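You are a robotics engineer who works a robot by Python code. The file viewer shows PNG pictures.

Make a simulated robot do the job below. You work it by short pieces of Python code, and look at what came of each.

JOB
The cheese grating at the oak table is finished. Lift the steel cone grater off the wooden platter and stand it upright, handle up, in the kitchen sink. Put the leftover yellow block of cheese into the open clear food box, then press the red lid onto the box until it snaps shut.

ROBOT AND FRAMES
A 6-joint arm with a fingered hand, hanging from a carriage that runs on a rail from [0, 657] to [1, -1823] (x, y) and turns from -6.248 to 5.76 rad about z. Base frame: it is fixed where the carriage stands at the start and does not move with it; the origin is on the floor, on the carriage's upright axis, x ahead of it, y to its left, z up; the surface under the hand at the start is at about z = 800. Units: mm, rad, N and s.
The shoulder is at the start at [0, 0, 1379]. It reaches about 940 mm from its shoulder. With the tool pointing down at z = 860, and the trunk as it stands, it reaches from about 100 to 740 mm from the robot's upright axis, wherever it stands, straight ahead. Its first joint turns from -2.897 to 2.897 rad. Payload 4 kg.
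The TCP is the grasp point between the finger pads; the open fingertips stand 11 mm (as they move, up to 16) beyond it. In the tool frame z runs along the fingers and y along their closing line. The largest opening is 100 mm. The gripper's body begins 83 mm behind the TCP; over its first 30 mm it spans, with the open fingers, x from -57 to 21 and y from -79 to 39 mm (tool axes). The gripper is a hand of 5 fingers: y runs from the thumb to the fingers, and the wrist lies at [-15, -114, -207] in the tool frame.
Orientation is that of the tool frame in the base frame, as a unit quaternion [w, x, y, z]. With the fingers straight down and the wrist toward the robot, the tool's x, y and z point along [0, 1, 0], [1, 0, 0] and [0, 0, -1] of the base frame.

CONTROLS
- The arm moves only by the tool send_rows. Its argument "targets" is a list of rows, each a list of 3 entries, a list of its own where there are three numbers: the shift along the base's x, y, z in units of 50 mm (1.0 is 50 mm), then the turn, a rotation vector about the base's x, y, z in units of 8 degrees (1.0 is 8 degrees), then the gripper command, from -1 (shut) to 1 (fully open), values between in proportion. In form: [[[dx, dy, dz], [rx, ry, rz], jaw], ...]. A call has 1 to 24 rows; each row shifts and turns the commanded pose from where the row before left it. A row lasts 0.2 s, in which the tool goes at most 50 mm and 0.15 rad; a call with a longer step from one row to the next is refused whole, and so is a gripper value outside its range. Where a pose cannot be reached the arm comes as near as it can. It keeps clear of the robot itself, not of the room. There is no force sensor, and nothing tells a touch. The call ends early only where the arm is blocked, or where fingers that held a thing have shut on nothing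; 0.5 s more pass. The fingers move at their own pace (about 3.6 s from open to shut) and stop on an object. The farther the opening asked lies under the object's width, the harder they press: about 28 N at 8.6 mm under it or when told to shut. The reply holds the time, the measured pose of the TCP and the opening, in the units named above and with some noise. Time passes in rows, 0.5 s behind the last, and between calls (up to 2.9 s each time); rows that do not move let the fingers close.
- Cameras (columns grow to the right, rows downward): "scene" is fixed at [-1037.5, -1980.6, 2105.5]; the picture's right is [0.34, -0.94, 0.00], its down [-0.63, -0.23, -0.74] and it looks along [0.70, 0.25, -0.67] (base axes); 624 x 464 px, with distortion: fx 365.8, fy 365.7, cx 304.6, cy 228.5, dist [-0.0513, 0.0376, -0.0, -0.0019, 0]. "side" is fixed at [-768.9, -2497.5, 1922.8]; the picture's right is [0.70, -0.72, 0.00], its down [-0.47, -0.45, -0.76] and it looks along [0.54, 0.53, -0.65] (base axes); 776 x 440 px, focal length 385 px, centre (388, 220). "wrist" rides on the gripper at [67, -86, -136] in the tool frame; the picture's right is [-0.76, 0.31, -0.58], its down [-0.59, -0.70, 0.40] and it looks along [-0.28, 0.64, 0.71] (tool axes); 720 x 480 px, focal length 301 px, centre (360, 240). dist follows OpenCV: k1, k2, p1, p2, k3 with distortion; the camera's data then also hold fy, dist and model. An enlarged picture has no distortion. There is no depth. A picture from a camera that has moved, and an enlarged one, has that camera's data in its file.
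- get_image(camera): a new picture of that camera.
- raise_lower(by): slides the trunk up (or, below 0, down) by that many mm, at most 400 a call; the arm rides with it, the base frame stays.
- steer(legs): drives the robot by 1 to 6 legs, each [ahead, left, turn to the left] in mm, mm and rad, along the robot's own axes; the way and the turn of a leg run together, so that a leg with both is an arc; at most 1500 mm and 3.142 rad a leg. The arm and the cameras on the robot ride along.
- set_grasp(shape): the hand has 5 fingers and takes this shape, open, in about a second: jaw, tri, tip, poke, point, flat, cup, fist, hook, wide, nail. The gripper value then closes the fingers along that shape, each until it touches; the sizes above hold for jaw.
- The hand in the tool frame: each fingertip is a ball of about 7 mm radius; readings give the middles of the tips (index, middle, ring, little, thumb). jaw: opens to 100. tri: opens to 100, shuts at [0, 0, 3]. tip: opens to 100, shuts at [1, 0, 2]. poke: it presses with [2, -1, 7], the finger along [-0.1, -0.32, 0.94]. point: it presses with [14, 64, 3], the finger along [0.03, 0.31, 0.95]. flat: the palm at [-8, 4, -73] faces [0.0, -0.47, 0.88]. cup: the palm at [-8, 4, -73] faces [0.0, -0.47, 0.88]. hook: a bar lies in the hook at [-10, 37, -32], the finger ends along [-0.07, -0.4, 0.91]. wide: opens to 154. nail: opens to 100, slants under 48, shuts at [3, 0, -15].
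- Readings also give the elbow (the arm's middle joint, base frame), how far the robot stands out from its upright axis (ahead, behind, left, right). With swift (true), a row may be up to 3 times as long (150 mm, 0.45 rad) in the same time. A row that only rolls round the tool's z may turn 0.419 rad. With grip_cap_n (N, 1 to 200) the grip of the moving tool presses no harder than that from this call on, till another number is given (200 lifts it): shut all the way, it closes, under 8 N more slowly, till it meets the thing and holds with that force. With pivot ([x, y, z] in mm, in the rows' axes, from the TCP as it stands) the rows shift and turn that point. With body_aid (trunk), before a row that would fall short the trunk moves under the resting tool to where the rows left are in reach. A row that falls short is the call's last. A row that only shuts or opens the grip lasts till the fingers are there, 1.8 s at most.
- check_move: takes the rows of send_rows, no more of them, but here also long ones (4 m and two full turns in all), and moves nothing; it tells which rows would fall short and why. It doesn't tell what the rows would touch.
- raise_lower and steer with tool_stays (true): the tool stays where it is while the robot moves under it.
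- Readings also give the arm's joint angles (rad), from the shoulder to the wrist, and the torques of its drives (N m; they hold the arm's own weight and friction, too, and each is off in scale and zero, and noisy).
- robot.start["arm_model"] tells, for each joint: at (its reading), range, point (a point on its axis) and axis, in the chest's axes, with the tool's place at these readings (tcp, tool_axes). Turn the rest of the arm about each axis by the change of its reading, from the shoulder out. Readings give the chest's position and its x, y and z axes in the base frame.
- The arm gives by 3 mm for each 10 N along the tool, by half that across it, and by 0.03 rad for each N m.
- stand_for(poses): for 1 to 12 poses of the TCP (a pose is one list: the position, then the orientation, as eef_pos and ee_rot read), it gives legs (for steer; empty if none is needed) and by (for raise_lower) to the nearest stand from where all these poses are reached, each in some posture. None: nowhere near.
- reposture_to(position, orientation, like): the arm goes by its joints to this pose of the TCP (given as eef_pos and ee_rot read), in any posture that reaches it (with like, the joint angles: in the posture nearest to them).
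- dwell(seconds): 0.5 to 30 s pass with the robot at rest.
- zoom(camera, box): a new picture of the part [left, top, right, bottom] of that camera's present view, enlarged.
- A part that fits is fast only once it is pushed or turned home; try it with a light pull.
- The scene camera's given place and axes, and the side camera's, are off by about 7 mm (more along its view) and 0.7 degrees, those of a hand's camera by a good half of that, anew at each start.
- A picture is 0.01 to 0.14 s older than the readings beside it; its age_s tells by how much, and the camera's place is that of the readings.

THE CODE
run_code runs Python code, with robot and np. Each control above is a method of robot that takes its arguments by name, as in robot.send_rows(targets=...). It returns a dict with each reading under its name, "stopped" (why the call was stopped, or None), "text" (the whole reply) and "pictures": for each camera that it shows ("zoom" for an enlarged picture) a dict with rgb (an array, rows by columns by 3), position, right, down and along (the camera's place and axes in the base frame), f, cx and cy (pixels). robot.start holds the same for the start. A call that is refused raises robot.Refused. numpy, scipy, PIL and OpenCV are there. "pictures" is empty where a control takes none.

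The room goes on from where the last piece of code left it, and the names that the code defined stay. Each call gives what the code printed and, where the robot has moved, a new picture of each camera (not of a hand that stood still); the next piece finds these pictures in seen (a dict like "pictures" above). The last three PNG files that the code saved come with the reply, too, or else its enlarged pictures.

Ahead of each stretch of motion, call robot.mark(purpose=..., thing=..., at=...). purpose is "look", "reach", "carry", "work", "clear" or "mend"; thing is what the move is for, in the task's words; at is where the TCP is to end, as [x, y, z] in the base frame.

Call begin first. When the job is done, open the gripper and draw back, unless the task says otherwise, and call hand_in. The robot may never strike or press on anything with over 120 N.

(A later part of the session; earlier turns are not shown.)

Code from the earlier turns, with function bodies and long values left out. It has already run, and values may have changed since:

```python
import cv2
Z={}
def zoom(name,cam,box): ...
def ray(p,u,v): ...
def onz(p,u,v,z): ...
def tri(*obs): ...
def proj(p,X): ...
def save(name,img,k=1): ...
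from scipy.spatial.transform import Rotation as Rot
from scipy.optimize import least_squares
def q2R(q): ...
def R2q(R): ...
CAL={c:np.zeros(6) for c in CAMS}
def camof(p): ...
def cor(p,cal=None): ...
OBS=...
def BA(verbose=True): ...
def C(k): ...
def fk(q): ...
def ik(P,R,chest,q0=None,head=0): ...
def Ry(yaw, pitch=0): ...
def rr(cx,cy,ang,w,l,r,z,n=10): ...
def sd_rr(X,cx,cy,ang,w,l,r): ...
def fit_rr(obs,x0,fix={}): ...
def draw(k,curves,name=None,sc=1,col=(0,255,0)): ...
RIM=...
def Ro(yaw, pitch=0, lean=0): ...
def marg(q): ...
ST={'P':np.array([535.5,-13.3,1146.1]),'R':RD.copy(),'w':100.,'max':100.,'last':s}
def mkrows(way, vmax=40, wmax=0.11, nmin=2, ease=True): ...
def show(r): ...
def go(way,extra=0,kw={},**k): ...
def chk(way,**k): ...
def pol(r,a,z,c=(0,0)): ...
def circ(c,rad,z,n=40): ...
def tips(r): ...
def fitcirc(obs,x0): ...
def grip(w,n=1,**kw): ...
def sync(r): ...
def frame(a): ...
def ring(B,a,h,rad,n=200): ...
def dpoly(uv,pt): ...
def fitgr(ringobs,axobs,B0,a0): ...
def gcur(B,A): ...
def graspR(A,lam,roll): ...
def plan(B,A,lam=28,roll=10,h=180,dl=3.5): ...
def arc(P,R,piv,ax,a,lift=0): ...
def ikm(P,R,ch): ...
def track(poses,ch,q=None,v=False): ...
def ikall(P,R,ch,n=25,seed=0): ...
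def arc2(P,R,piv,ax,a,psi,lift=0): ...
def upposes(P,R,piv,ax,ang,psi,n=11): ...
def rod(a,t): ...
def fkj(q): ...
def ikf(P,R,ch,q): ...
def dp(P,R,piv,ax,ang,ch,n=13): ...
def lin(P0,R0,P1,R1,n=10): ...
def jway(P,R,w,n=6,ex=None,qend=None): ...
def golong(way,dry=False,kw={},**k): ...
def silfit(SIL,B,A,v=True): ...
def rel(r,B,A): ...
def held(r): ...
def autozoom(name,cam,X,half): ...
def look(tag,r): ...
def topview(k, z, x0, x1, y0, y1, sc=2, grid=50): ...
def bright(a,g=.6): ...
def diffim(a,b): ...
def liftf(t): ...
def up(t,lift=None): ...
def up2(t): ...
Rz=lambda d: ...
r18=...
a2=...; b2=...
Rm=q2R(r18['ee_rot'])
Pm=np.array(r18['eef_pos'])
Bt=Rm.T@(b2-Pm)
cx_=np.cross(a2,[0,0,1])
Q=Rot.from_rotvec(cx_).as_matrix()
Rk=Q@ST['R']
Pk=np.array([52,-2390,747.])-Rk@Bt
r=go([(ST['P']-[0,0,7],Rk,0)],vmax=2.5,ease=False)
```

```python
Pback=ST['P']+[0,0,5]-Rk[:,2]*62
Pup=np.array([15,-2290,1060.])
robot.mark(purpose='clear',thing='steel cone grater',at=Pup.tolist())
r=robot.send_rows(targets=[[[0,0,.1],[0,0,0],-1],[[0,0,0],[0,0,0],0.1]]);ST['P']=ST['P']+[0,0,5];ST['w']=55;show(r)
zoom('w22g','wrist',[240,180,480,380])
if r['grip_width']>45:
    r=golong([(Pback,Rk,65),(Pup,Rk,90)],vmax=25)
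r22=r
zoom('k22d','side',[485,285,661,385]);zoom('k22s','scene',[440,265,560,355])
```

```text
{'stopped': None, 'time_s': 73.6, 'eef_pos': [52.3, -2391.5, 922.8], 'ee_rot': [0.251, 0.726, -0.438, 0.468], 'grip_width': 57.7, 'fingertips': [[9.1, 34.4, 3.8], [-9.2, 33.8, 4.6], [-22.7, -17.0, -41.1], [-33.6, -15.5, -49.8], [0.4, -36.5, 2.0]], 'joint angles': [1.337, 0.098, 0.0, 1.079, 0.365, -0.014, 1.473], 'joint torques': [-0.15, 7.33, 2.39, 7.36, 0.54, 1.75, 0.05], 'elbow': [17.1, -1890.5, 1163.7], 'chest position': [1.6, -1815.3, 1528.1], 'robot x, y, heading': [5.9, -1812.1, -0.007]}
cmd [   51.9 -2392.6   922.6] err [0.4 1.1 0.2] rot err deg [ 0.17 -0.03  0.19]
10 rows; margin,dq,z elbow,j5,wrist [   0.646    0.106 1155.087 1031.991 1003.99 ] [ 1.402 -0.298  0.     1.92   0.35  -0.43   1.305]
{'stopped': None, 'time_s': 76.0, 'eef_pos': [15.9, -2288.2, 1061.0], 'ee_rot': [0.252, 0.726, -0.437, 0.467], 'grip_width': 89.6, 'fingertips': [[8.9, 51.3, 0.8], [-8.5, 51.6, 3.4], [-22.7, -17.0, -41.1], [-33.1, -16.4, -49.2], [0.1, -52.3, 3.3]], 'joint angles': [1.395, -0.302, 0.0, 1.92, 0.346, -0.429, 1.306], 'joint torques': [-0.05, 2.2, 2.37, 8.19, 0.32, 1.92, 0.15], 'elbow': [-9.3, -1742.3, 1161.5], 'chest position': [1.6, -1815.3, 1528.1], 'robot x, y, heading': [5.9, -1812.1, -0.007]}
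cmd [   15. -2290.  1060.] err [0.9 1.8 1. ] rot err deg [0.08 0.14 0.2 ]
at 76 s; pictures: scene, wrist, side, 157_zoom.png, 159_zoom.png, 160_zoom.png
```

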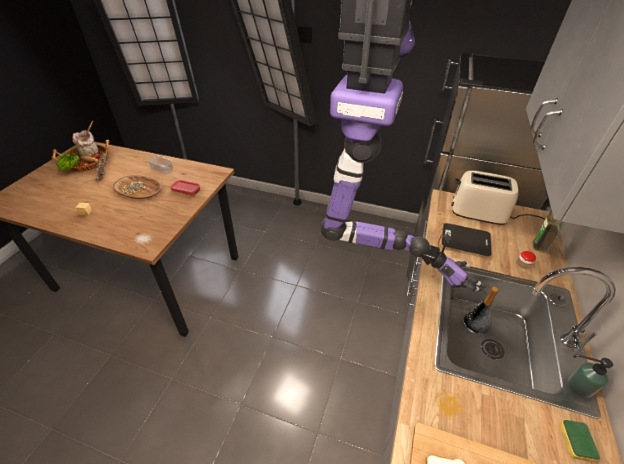

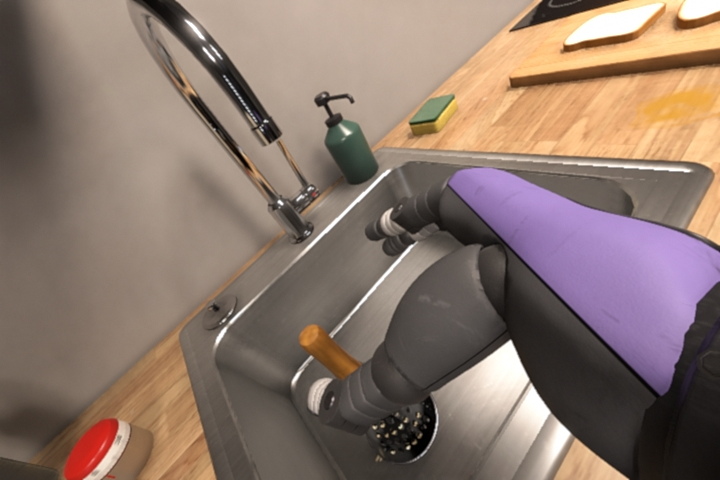

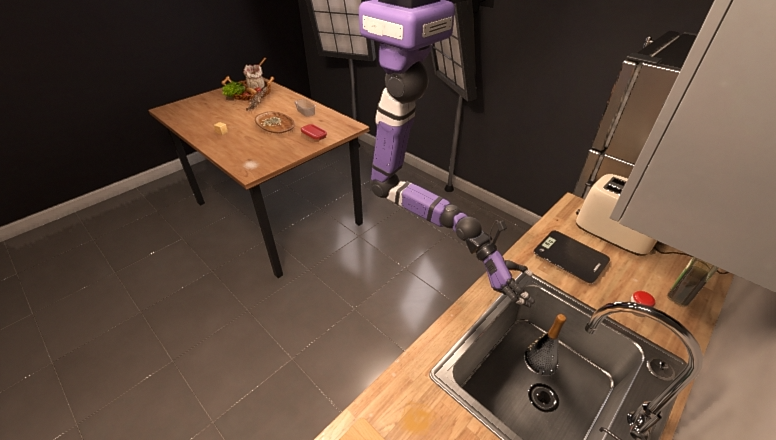

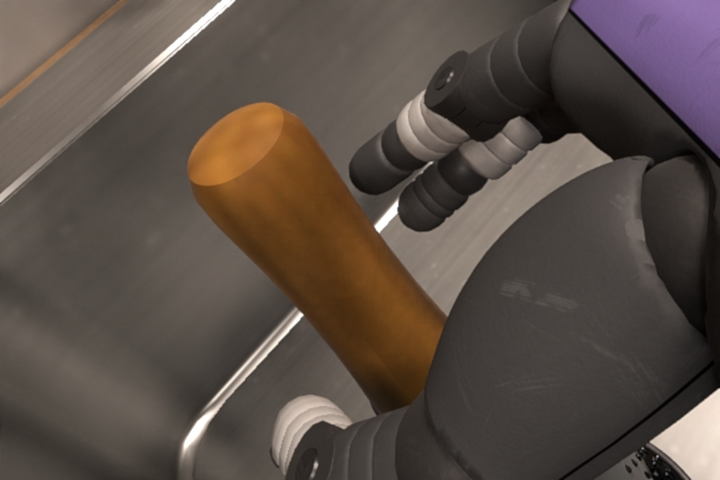

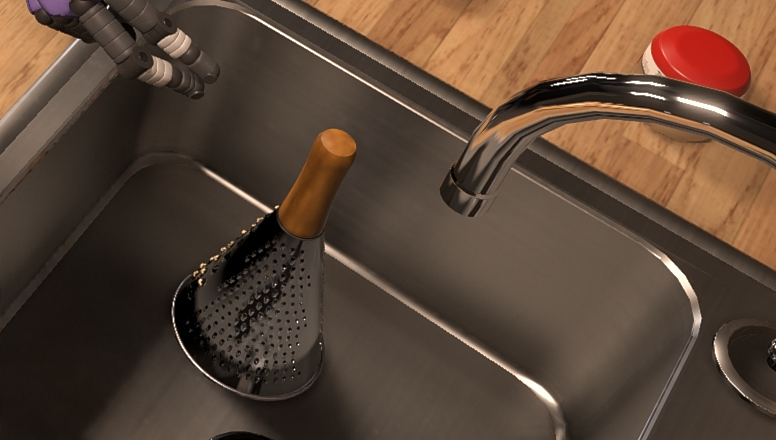

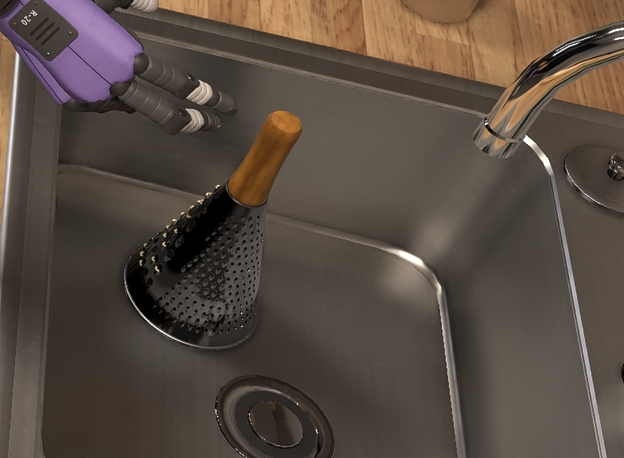

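```python
def enh(a,lo=1,hi=99.5):
    g=a.astype(float);l,h=np.percentile(g,[lo,hi],axis=(0,1));return np.clip((g-l)/(h-l)*255,0,255).astype(np.uint8)
def gridim(im,step=50):
    im=im.copy()
    for x in range(0,im.shape[1],step):
        for y in range(0,im.shape[0],step): cv2.circle(im,(x,y),1,(0,255,255),-1)
    return im
save('a',gridim(Z['w1b']['rgb']),2);save('b',gridim(Z['w2b']['rgb']),2);save('c',gridim(Z['w3b']['rgb']),2)
```

```text
at 76 s; pictures: a.png, b.png, c.png
```

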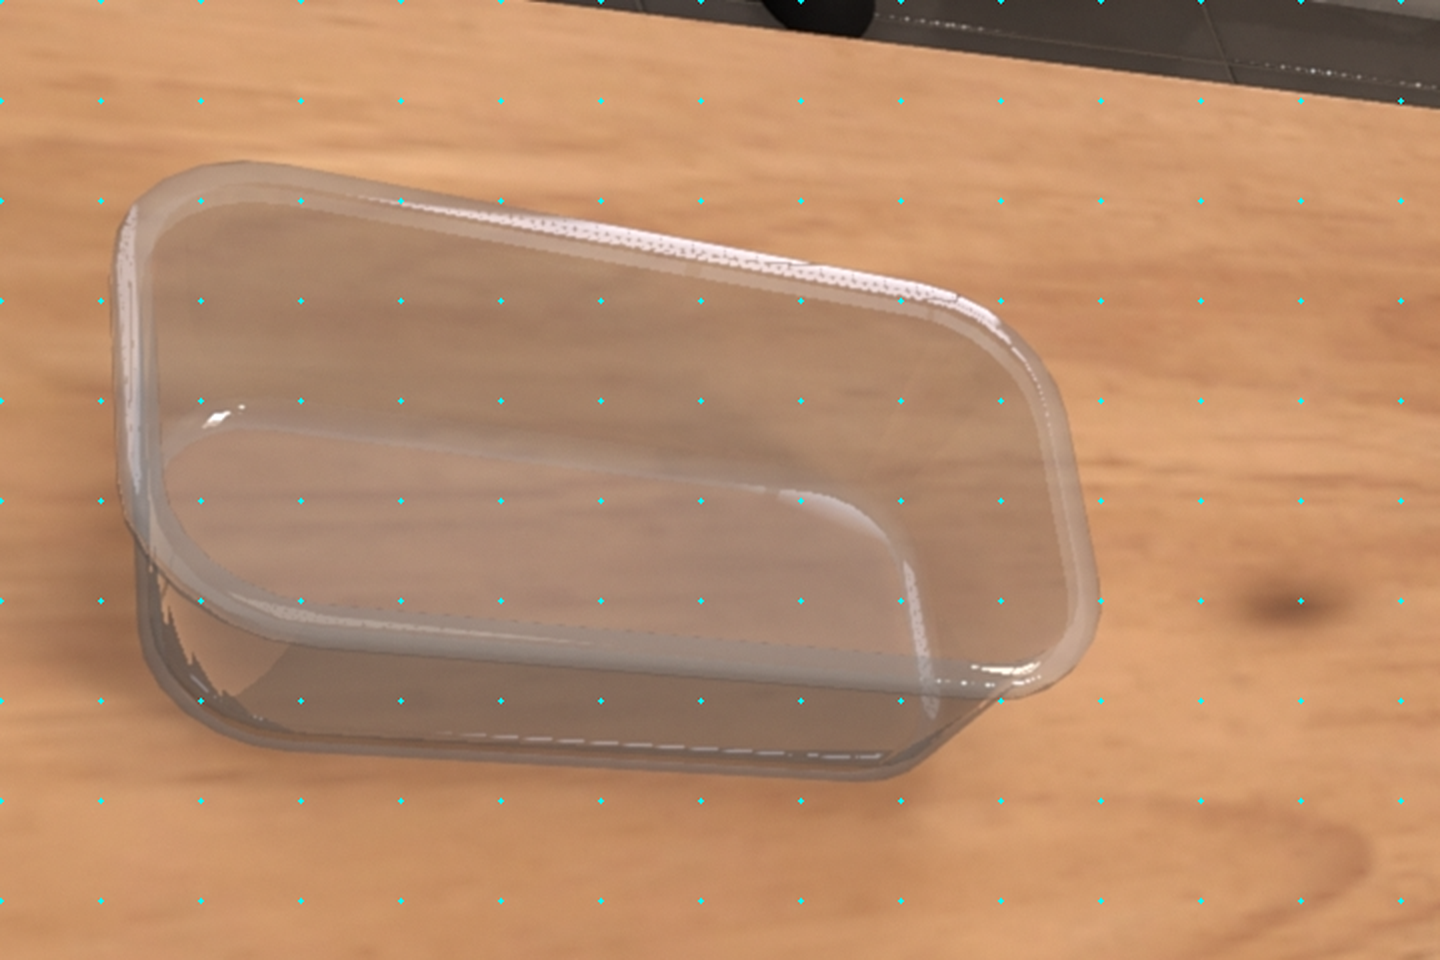

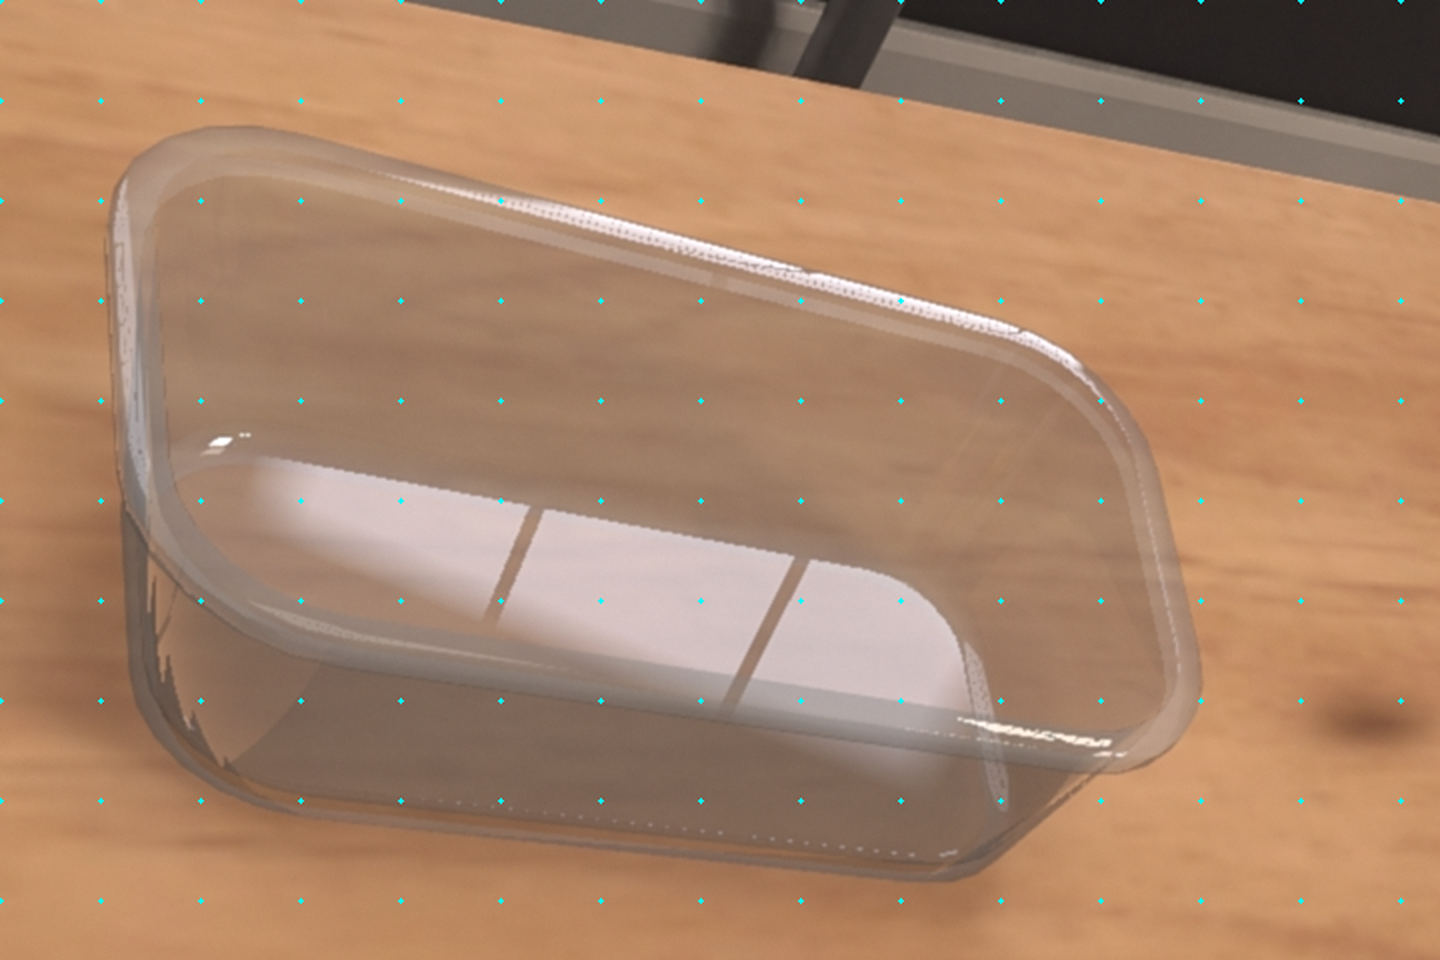

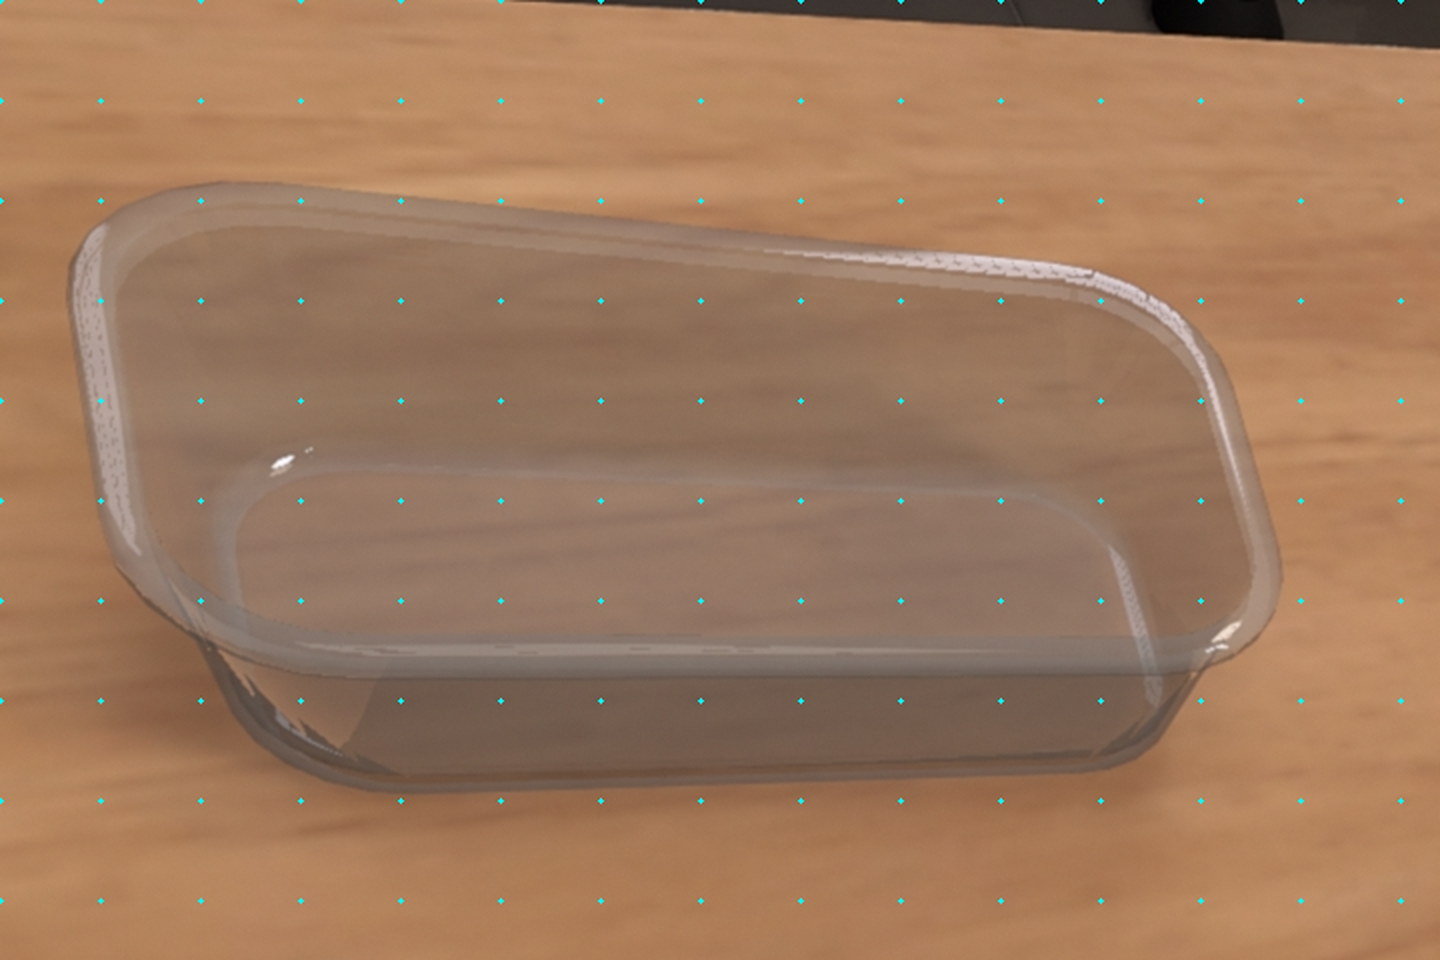

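```python
h2=lambda L:[(u/2,v/2) for u,v in L]
RIM.update({'w1b':h2([(245,161),(170,177),(120,222),(111,300),(116,440),(130,535),(200,603),(290,644),(500,662),(800,686),(1020,700),(1080,662),(1101,595),(1080,470),(1055,380),(1010,322),(940,287),(700,242),(400,186)]),
 'w2b':h2([(240,125),(165,140),(115,185),(105,260),(113,430),(128,512),(200,598),(310,659),(500,686),(800,730),(1110,772),(1175,745),(1202,685),(1178,550),(1145,440),(1090,365),(1020,326),(700,240),(400,160)]),
 'w3b':h2([(230,181),(140,200),(80,243),(68,300),(85,440),(112,560),(200,638),(320,673),(600,677),(900,677),(1170,676),(1250,642),(1283,575),(1255,460),(1220,355),(1160,292),(1080,264),(800,236),(450,199)])})
def fit_tube(obs,x0,fix={}):
    fr=[i for i in range(8) if i not in fix]
    def full(x):
        y=np.array(x0,float);y[fr]=x
        for i,v in fix.items(): y[i]=v
        return y
    rays=[ray(C(k),u,v) for k,pts in obs.items() for u,v in pts]
    O=np.array([a for a,b in rays]);D=np.array([b for a,b in rays]);dz=np.linspace(-.99,.99,41)
    def f(x):
        y=full(x);out=[]
        for t in dz:
            X=O+D*((y[6]+t*y[7]-O[:,2])/D[:,2])[:,None]
            out.append(sd_rr(X,*y[:6])+y[7]*(1-np.sqrt(1-t*t)))
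        return np.min(out,0)
    o=least_squares(f,np.array(x0,float)[fr],loss='soft_l1');return full(o.x),o.fun.round(1)
x0=[570,-440,-8,90,163,27,860,2.8]
BX,e=fit_tube(RIM,x0,{7:2.8});print(BX,e)
for ks in (['w0','w1b','w2b','w3b'],['bxs','bxd']):
    print(ks,fit_tube({k:RIM[k] for k in ks},BX,{7:2.8})[0])
for k in RIM: print(k,fit_tube({k:RIM[k]},BX,{i:BX[i] for i in range(3,8)})[0][:3])
FL={'w1b':h2([(250,430),(500,460),(780,495),(860,530),(905,590),(922,700),(860,752),(600,738),(300,722),(175,455)]),'w2b':h2([(280,459),(540,508),(860,568),(940,612),(968,680),(985,790),(900,850),(600,815),(300,782)]),'w3b':h2([(330,472),(700,487),(1020,500),(1100,545),(1145,690),(1080,752),(700,763),(400,770),(240,560),(255,500)])}
print('floor',fit_rr(FL,[570,-440,-8,70,135,20,804],{0:BX[0],1:BX[1]}))
for k,uv in (('w1b',(643,302)),('w2b',(683,361)),('ls',(335,221)),('tcd',(238,199))): print(k,onz(C(k),*uv,801))
save('a',gridim(Z['w3l']['rgb']),2);save('b',Z['W5']['rgb'])
```

```text
[ 570.116 -436.542   -8.991   91.955  162.864   27.7    858.871    2.8  ] [-0.6  0.1  0.7  0.3  1.   0.8  1.2  1.4  0.3  0.1 -1.2 -0.7  1.1  0.8
  0.7  0.4  1.   0.3  0.9  0.3  0.9  0.5 -0.4  1.5  1.  -0.2 -0.2  0.8
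  0.5  0.5 -0.  -1.6 -1.  -0.5 -0.4 -0.2  0.9  0.4  0.8  0.8  1.2  1.6
  0.5 -0.2  0.  -0.7 -0.9 -2.3 -2.4 -2.1 -0.8 -0.4  0.   0.2  0.4  0.5
 -0.   0.1 -0.6 -0.2  0.  -0.4 -1.  -0.9 -1.9 -1.3 -2.1 -1.9 -1.6  0.2
 -0.2 -0.5 -1.5 -1.1 -1.2 -1.2 -1.5 -1.  -0.4  0.1  0.2  0.9  1.2  1.6
  2.5  0.7 -0.1  0.4]
['w0', 'w1b', 'w2b', 'w3b'] [ 570.82  -437.419   -9.025   91.407  163.111   26.675  857.165    2.8  ]
['bxs', 'bxd'] [ 571.281 -436.463   -8.841   91.361  163.602   28.816  858.951    2.8  ]
bxs [ 571.157 -436.322   -8.937]
bxd [ 571.044 -436.391   -9.088]
w0 [ 570.527 -436.107   -8.424]
w1b [ 568.641 -436.289   -9.325]
w2b [ 569.536 -435.792   -9.217]
w3b [ 570.512 -437.881   -9.216]
floor (array([ 570.116, -436.542,   -9.229,   60.496,  134.27 ,   16.701,
        803.503]), array([-1.7, -1.7, -1.7, -4.1,  0.2,  0.4,  0.1,  0.4,  0.8, -0. ,  0.9,
        0.9,  1. ,  0.5, -0.2, -0.9, -0.5, -0.7, -0.4,  0.3, -0.1,  0.2,
        0.5,  0.9,  0.3,  0.3,  0.1, -0.4,  0. ]))
w1b [ 561.23  -599.915  801.   ]
w2b [ 561.622 -598.765  801.   ]
ls [ 564.014 -598.563  801.   ]
tcd [ 562.546 -600.858  801.   ]
at 76 s; pictures: a.png, b.png
```

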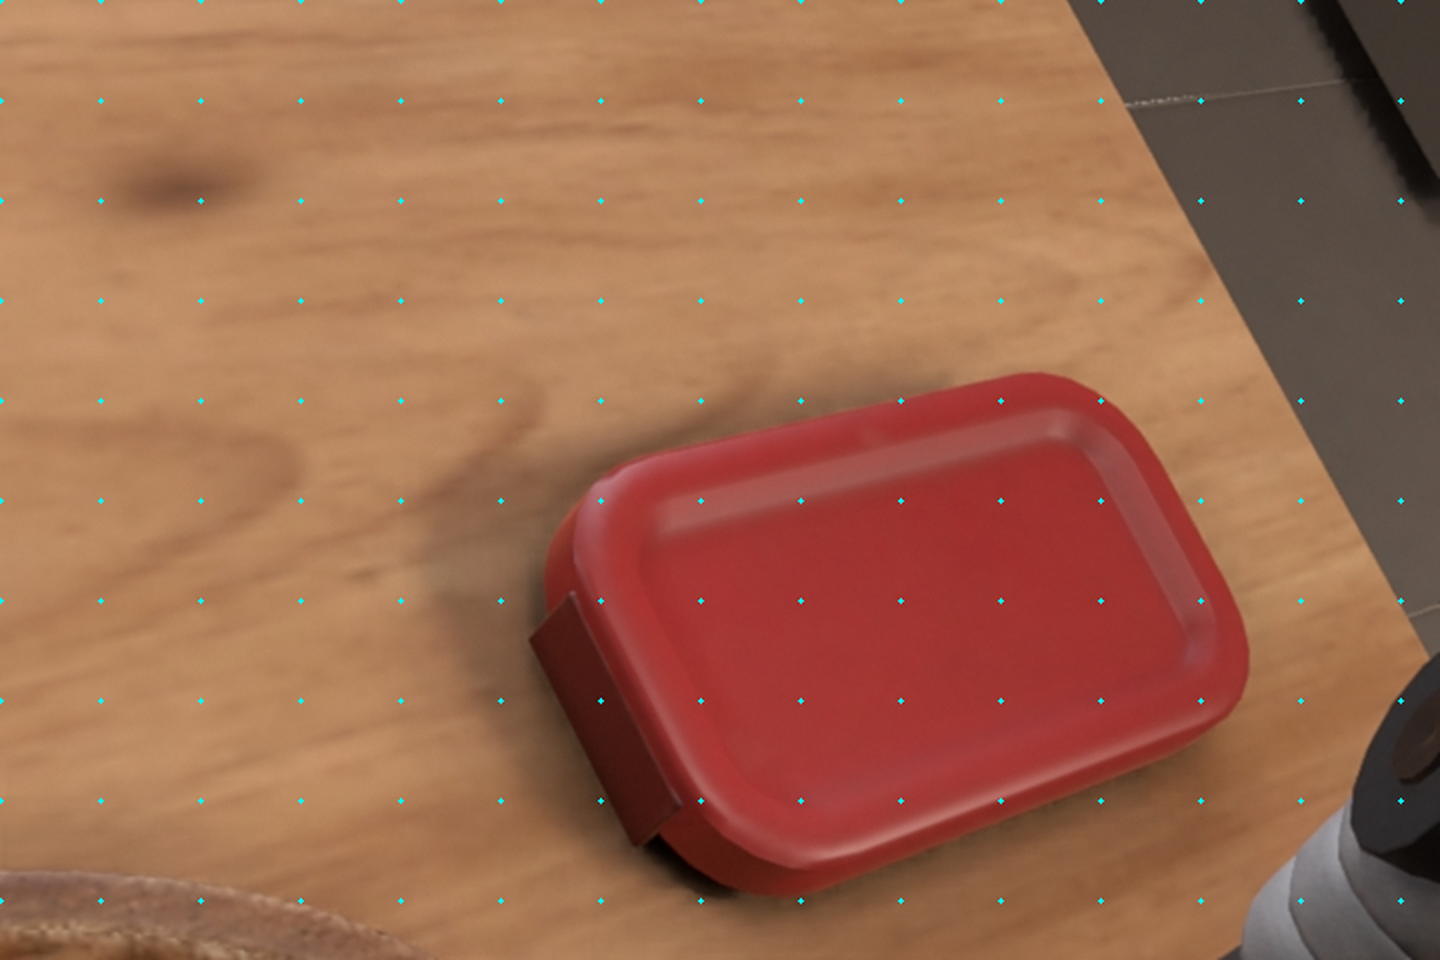

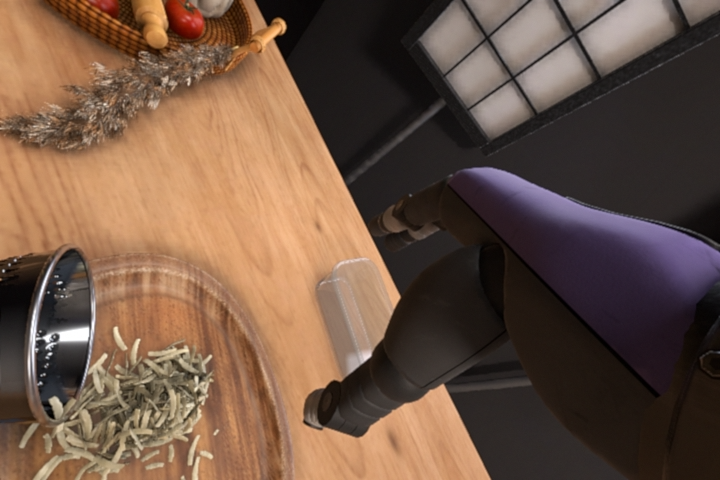

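```python
OBS['tknot']+= [('w2b',683,361),('w3l',91,95)]
PP=BA(False);print(CAL)
for n in ['c1','c2','c3','c4','c5','c6','tknot','tab1','tab2','tab3','tab4']:print(n,PP[n])
for uv,z in (((264.5,320),801),((318,423),801),((287,297),822),((340,403),822)): print(onz(C('w3l'),*uv,z))
seq=[([50,-288,900],Ro(104,0,24)),([50,-288,825],Ro(104,0,24)),([50,-288,900],Ro(104,0,24)),([200,-300,920],Ro(97,0,24)),([330,-330,920],Ro(92,0,24)),([460,-380,920],Ro(86,0,24)),([567,-436,915],Ro(81,0,24)),([567,-436,827],Ro(81,0,24))]
seq2=[([429,-711,900],Ro(0)),([429,-711,815],Ro(0)),([429,-711,900],Ro(0)),([500,-570,900],Ro(-4)),([570,-436,900],Ro(-9)),([570,-436,850],Ro(-9))]
for cy in (-660,-700,-740,-780):
    for h in (1400,1440,1480):
        ch=np.array([0,cy,h]);a,q=track([(np.array(p,float),R) for p,R in seq],ch);b,q2=track([(np.array(p,float),R) for p,R in seq2],ch)
        print(cy,h,a[:3].round(2),q.round(2),b[:3].round(2),q2.round(2))
zoom('cs3','scene',[64,193,104,223]);zoom('cd3','side',[197,114,247,142]);save('a',np.hstack([diffim(Z['cs2']['rgb'],Z['cs3']['rgb'])[:440],diffim(Z['cd2']['rgb'],Z['cd3']['rgb'])]))
```

```text
{'scene': array([ 5.536, -2.638,  9.805,  0.075,  0.134,  0.509]), 'side': array([-3.894,  2.564,  1.996, -0.163,  0.005,  0.313]), 'wrist': array([-2.057, -1.966, -1.274,  0.028, -0.328, -0.08 ])}
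c1 [  24.134 -273.798  854.88 ]
c2 [  64.228 -265.877  855.883]
c3 [  78.221 -313.544  855.021]
c4 [  37.905 -323.546  854.018]
c5 [  21.373 -263.925  804.096]
c6 [  37.427 -324.687  803.328]
tknot [ 562.145 -600.369  800.876]
tab1 [ 401.415 -794.479  799.953]
tab2 [ 453.181 -793.681  798.282]
tab3 [ 402.148 -795.261  820.59 ]
tab4 [ 453.36  -795.163  819.982]
[ 448.569 -628.324  801.   ]
[ 399.632 -628.874  801.   ]
[ 448.462 -629.122  822.   ]
[ 399.663 -628.655  822.   ]
-660 1400 [   0.32    1.25 1028.07] [-0.14  0.43  0.    1.09 -0.73 -0.78 -0.69] [   0.51    1.59 1027.02] [-0.57  0.46  0.    1.15  0.76 -0.95 -0.04]
-660 1440 [   0.5     0.83 1068.54] [-0.15  0.45  0.    0.92 -0.64 -0.66 -0.81] [   0.65    1.03 1066.98] [-0.55  0.46  0.    1.01  0.64 -0.85  0.1 ]
-660 1480 [   0.62    0.69 1107.68] [-0.16  0.51  0.    0.68 -0.57 -0.51 -0.93] [   0.77    0.76 1107.01] [-0.54  0.49  0.    0.83  0.54 -0.72  0.21]
-700 1400 [   0.48    0.97 1026.98] [-0.23  0.45  0.    1.05 -0.64 -0.76 -0.7 ] [   0.5     1.31 1026.98] [-0.64  0.53  0.    1.03  0.78 -0.92  0.02]
-700 1440 [   0.59    0.66 1067.16] [-0.24  0.48  0.    0.87 -0.56 -0.64 -0.81] [   0.63    0.89 1067.13] [-0.62  0.54  0.    0.88  0.66 -0.81  0.15]
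-700 1480 [   0.56    0.58 1107.32] [-0.25  0.56  0.    0.59 -0.49 -0.47 -0.92] [   0.62    0.68 1106.99] [-0.61  0.59  0.    0.65  0.56 -0.67  0.29]
-740 1400 [   0.59    0.74 1026.99] [-0.32  0.49  0.    0.98 -0.55 -0.74 -0.71] [   0.41    0.86 1027.  ] [-0.69  0.61  0.    0.88  0.78 -0.87  0.09]
-740 1440 [   0.69    0.52 1066.98] [-0.33  0.53  0.    0.79 -0.48 -0.6  -0.81] [   0.63    0.7  1067.16] [-0.68  0.64  0.    0.7   0.66 -0.75  0.24]
-740 1480 [   0.39    0.59 1106.99] [-0.34  0.65  0.    0.43 -0.42 -0.38 -0.92] [   0.25    0.72 1107.  ] [-0.67  0.78  0.    0.28  0.53 -0.52  0.42]
-780 1400 [   0.7     0.56 1028.88] [-0.4   0.54  0.    0.89 -0.46 -0.7  -0.72] [   0.35    0.71 1027.08] [-0.75  0.72  0.    0.67  0.75 -0.81  0.2 ]
-780 1440 [   0.62    0.44 1069.14] [-0.41  0.6   0.    0.66 -0.4  -0.54 -0.81] [   0.32    0.77 1067.  ] [-0.73  0.81  0.    0.36  0.62 -0.63  0.38]
-780 1480 [  -6.25    0.72 1108.88] [-0.42  0.76  0.    0.21 -0.33 -0.26 -0.92] [ -14.84    0.92 1106.98] [-0.71  0.84  0.    0.19  0.51 -0.47  0.49]
at 76 s; pictures: a.png
```

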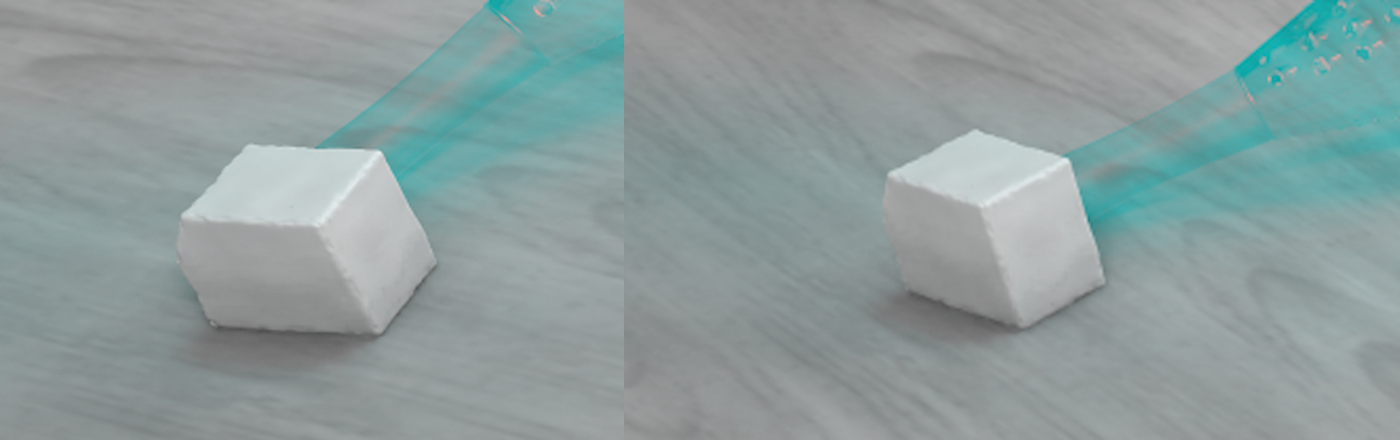

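```python
Rc_=Ro(104,0,24);Cc=np.array([50.2,-288.3,824.5]);Pch=Cc+np.array([np.cos(np.radians(194)),np.sin(np.radians(194)),0])*2.5
robot.mark(purpose='reach',thing='yellow block of cheese',at=Pch.round(0).tolist())
r=robot.steer(legs=[[0,1115,0]]);show(r)
r=robot.raise_lower(by=-63)
r=robot.set_grasp(shape='wide');ST['max']=154.;ST['w']=154.;sync(r);show(r);r23=r
Ppre=Pch-Rc_[:,2]*75
way=jway(Ppre+[35,-5,60],Rc_,90,n=10,ex=[1,1.6,1,2.5,1,1,1])+[(Ppre,Rc_,86)]
for a,b,c in way: print(a.round(),b[:,2].round(2),round(c))
golong(way,dry=True,vmax=46,wmax=0.14)
```

```text
{'stopped': None, 'time_s': 81.8, 'eef_pos': [9.3, -1167.9, 1059.4], 'ee_rot': [0.255, 0.722, -0.442, 0.467], 'grip_width': 89.6, 'fingertips': [[8.9, 51.3, 0.8], [-8.5, 51.6, 3.4], [-22.7, -17.0, -41.1], [-33.1, -16.4, -49.2], [0.1, -52.3, 3.3]], 'joint angles': [1.395, -0.3, 0.0, 1.918, 0.344, -0.426, 1.307], 'joint torques': [-0.05, 2.29, 2.55, 7.86, 0.23, 1.71, 0.04], 'elbow': [-10.4, -618.1, 1163.7], 'chest position': [-0.6, -692.5, 1529.3], 'robot x, y, heading': [2.1, -692.8, -0.015]}
cmd [   15. -2290.  1060.] err [  -5.7 1122.1   -0.6] rot err deg [-0.01 -0.07 -0.58]
{'stopped': None, 'time_s': 84.0, 'eef_pos': [8.7, -1166.4, 997.0], 'ee_rot': [0.256, 0.723, -0.44, 0.467], 'grip_width': 142.9, 'fingertips': [[5.8, 83.0, -19.8], [-11.5, 81.9, -15.1], [-29.2, 76.3, -12.8], [-48.0, 69.1, -32.9], [-1.4, -83.6, -12.4]], 'joint angles': [1.395, -0.3, 0.0, 1.92, 0.344, -0.426, 1.306], 'joint torques': [-0.05, 1.79, 2.55, 8.59, 0.31, 1.79, -0.04], 'elbow': [-11.5, -619.5, 1098.3], 'chest position': [0.6, -694.4, 1466.3], 'robot x, y, heading': [2.1, -692.6, -0.017]}
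cmd [    8.7 -1166.4   997. ] err [0. 0. 0.] rot err deg [0. 0. 0.]
[  156. -1134.   978.] [ 0.61 -0.53 -0.58] 148
[  274. -1061.   961.] [ 0.64 -0.28 -0.71] 141
[ 361. -958.  946.] [ 0.57 -0.07 -0.82] 135
[ 413. -838.  935.] [ 0.45  0.06 -0.89] 128
[ 427. -711.  928.] [ 0.31  0.09 -0.95] 122
[ 405. -589.  925.] [ 0.22  0.06 -0.97] 116
[ 350. -480.  926.] [ 0.2   0.01 -0.98] 109
[ 269. -392.  931.] [ 0.24 -0.03 -0.97] 103
[ 167. -331.  940.] [ 0.32 -0.   -0.95] 96
[  53. -301.  953.] [ 0.39  0.1  -0.91] 90
[  18. -296.  893.] [ 0.39  0.1  -0.91] 86
36 rows; margin,dq,z elbow,j5,wrist [   0.476    0.108 1096.747 1073.961 1076.94 ] [-1.803 -0.237  0.     1.899  0.534 -0.897 -0.705]
at 84 s; pictures: scene, wrist, side
```

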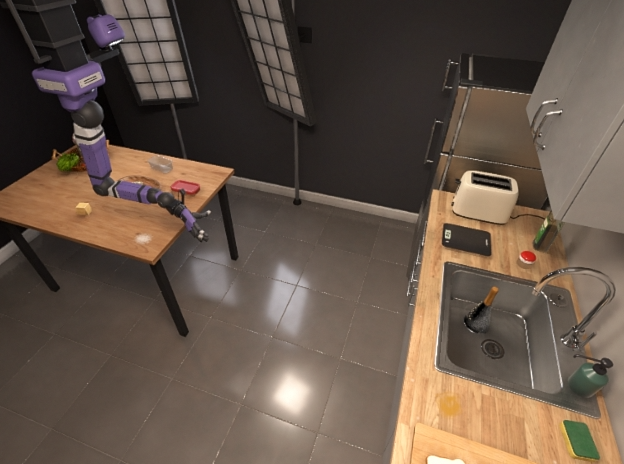

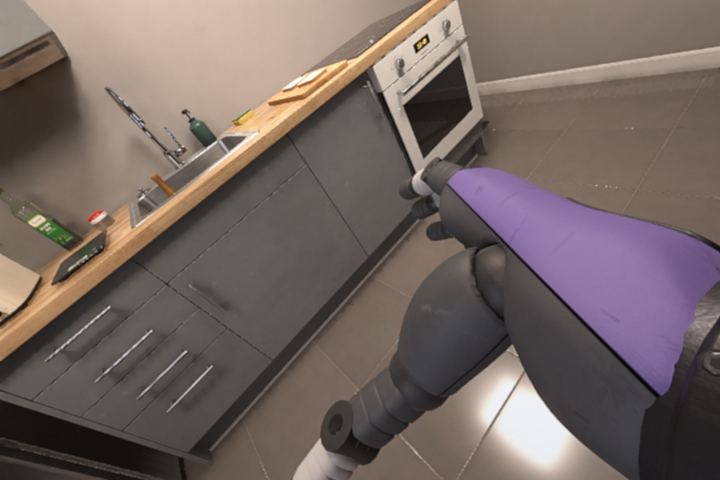

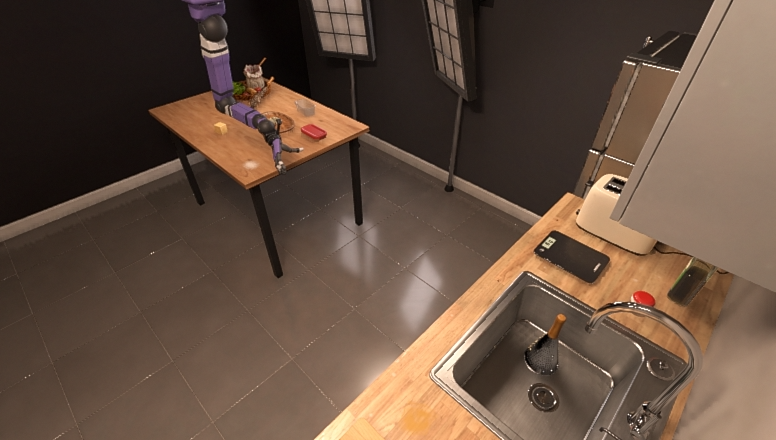

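```python
way=jway(Ppre+[35,-5,40],Rc_,92,n=10,ex=[1,1.6,1,2.5,1,1,1])+[(Ppre,Rc_,88)]
rows,P,R=mkrows(way,vmax=46,wmax=0.14);print(len(rows),P[:-3,2].min())
robot.mark(purpose='reach',thing='yellow block of cheese',at=Pch.round(0).tolist())
r=robot.send_rows(targets=rows[:17]);r24=r;print(r['eef_pos'],r['stopped'])
Z['W24']=robot.get_image(camera='wrist')['pictures']['wrist'];zoom('w24','wrist',[60,200,480,480])
if r['stopped'] is None:
    r=robot.send_rows(targets=rows[17:]);ST['P']=P[-1];ST['R']=R[-1].as_matrix();ST['w']=88;show(r);r25=r
    Z['W25']=robot.get_image(camera='wrist')['pictures']['wrist'];zoom('w25','wrist',[120,200,450,420])
    cvc=[np.array([PP['c%d'%i] for i in (1,2,3,4)]),np.array([PP['c%d'%i] for i in (1,5,6,4)])]
    draw('w25',cvc+[t[None] for t in tips(r)],'a');save('b',Z['W24']['rgb'])
```

```text
36 920.1318008426263
[429.9, -712.4, 927.9] None
{'stopped': None, 'time_s': 92.3, 'eef_pos': [16.9, -297.3, 893.1], 'ee_rot': [0.208, -0.118, 0.971, 0.026], 'grip_width': 89.8, 'fingertips': [[6.1, 49.9, 2.1], [-11.2, 52.1, 4.0], [-27.3, 51.8, 1.2], [-43.8, 50.1, -18.7], [-0.4, -52.1, 3.1]], 'joint angles': [-1.838, -0.241, 0.0, 1.902, 0.555, -0.892, -0.71], 'joint torques': [0.91, 2.52, 2.45, 8.71, 0.2, 1.39, 0.25], 'elbow': [13.9, -742.4, 1095.6], 'chest position': [0.6, -694.4, 1466.3], 'robot x, y, heading': [2.1, -692.6, -0.017]}
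cmd [  18.2 -296.3  893. ] err [-1.3 -1.   0.1] rot err deg [ 0.12 -0.17 -0.13]
at 92 s; pictures: scene, wrist, side, a.png, b.png
```

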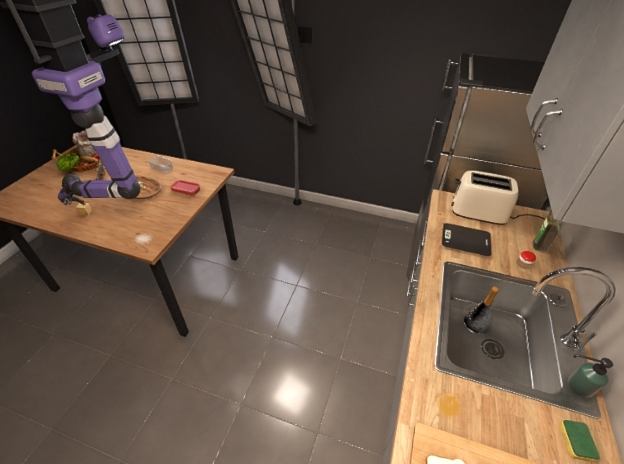

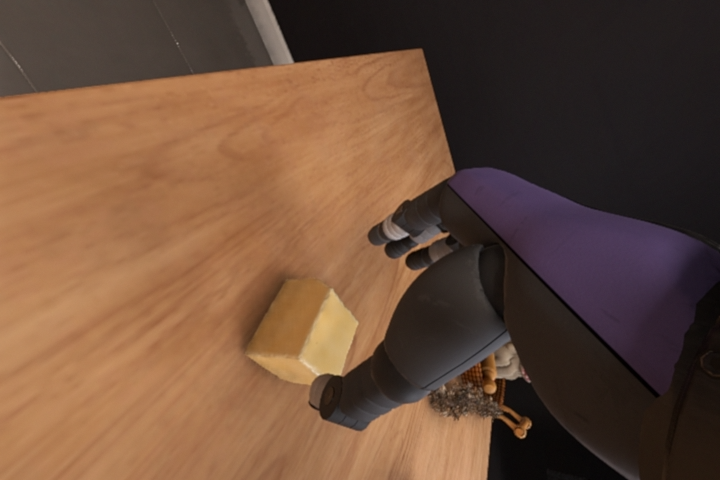

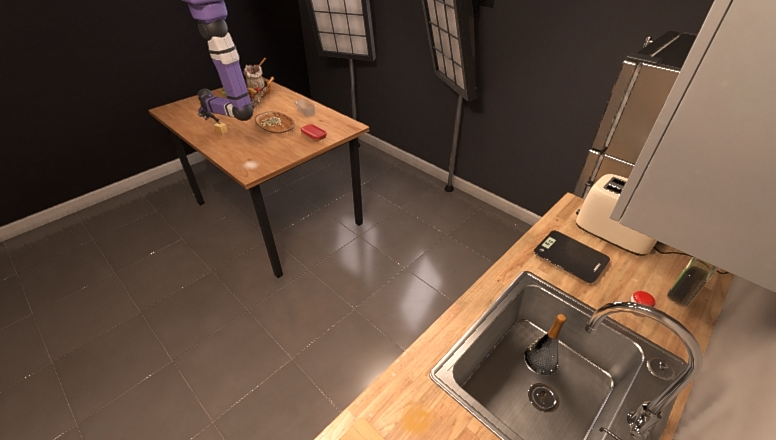

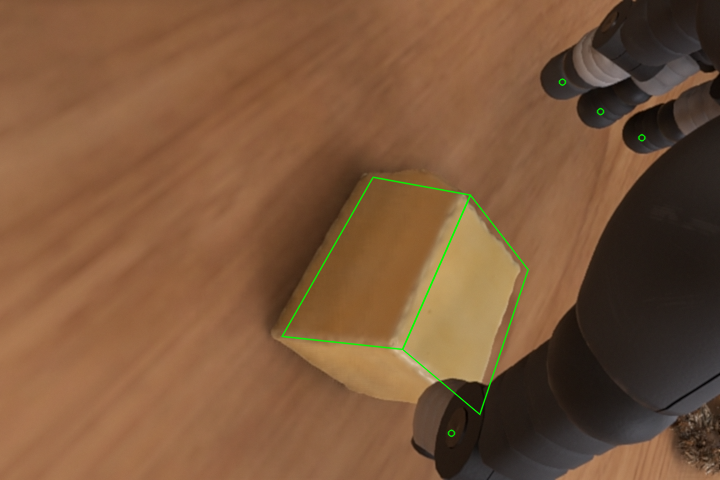

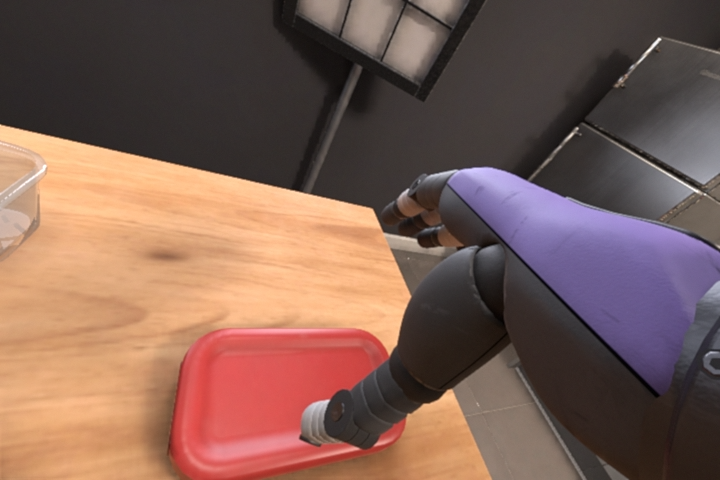

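```python
Pch=Pch+[0.3,0.8,-1.5]
robot.mark(purpose='reach',thing='yellow block of cheese',at=Pch.round(0).tolist())
r=go([(Pch,Rc_,80)],vmax=22)
if r['stopped'] is None:
    r=grip(0,n=3,grip_cap_n=20);r26=r
    zoom('w26','wrist',[230,170,530,450]);zoom('c26d','side',[190,103,256,140]);zoom('c26s','scene',[52,180,108,222])
    cv=[t[None] for t in tips(r)]
    draw('w26',cv,'a');save('b',np.hstack([draw('c26s',cv)[:440],draw('c26d',cv)]));print(tips(r))
```

```text
6 rows
{'stopped': None, 'time_s': 93.9, 'eef_pos': [49.5, -289.2, 822.4], 'ee_rot': [0.207, -0.117, 0.971, 0.027], 'grip_width': 81.6, 'fingertips': [[5.7, 47.2, 2.4], [-10.9, 46.3, 3.0], [-28.4, 47.2, -0.3], [-43.2, 47.0, -17.5], [0.1, -47.5, 2.9]], 'joint angles': [-1.641, -0.215, 0.0, 1.66, 0.271, -0.695, -0.59], 'joint torques': [0.35, 2.67, 2.22, 7.56, 0.32, 1.44, 0.2], 'elbow': [1.2, -733.4, 1094.1], 'chest position': [0.6, -694.4, 1466.3], 'robot x, y, heading': [2.1, -692.6, -0.015]}
cmd [  48.1 -288.1  823. ] err [ 1.4 -1.1 -0.6] rot err deg [ 0.25 -0.04 -0.21]
{'stopped': None, 'time_s': 95.8, 'eef_pos': [47.0, -287.5, 822.1], 'ee_rot': [0.208, -0.118, 0.971, 0.024], 'grip_width': 55.7, 'fingertips': [[5.8, 35.3, 4.1], [-11.0, 32.7, 4.0], [-27.6, 30.4, 0.1], [-41.9, 31.1, -11.6], [1.1, -39.0, 4.2]], 'joint angles': [-1.644, -0.213, 0.0, 1.662, 0.276, -0.702, -0.592], 'joint torques': [-0.5, 3.27, 2.25, 8.12, 0.3, 1.16, 0.26], 'elbow': [4.3, -735.1, 1094.4], 'chest position': [0.6, -694.4, 1466.4], 'robot x, y, heading': [2.1, -692.6, -0.017]}
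cmd [  48.1 -288.1  823. ] err [-1.1  0.6 -0.9] rot err deg [-0.1  -0.19 -0.17]
[[  35.058 -254.101  815.898]
 [  50.52  -252.956  822.872]
 [  64.219 -251.926  833.232]
 [  72.061 -249.233  849.758]
 [  57.018 -325.209  817.914]]
at 96 s; pictures: scene, wrist, side, a.png, b.png
```

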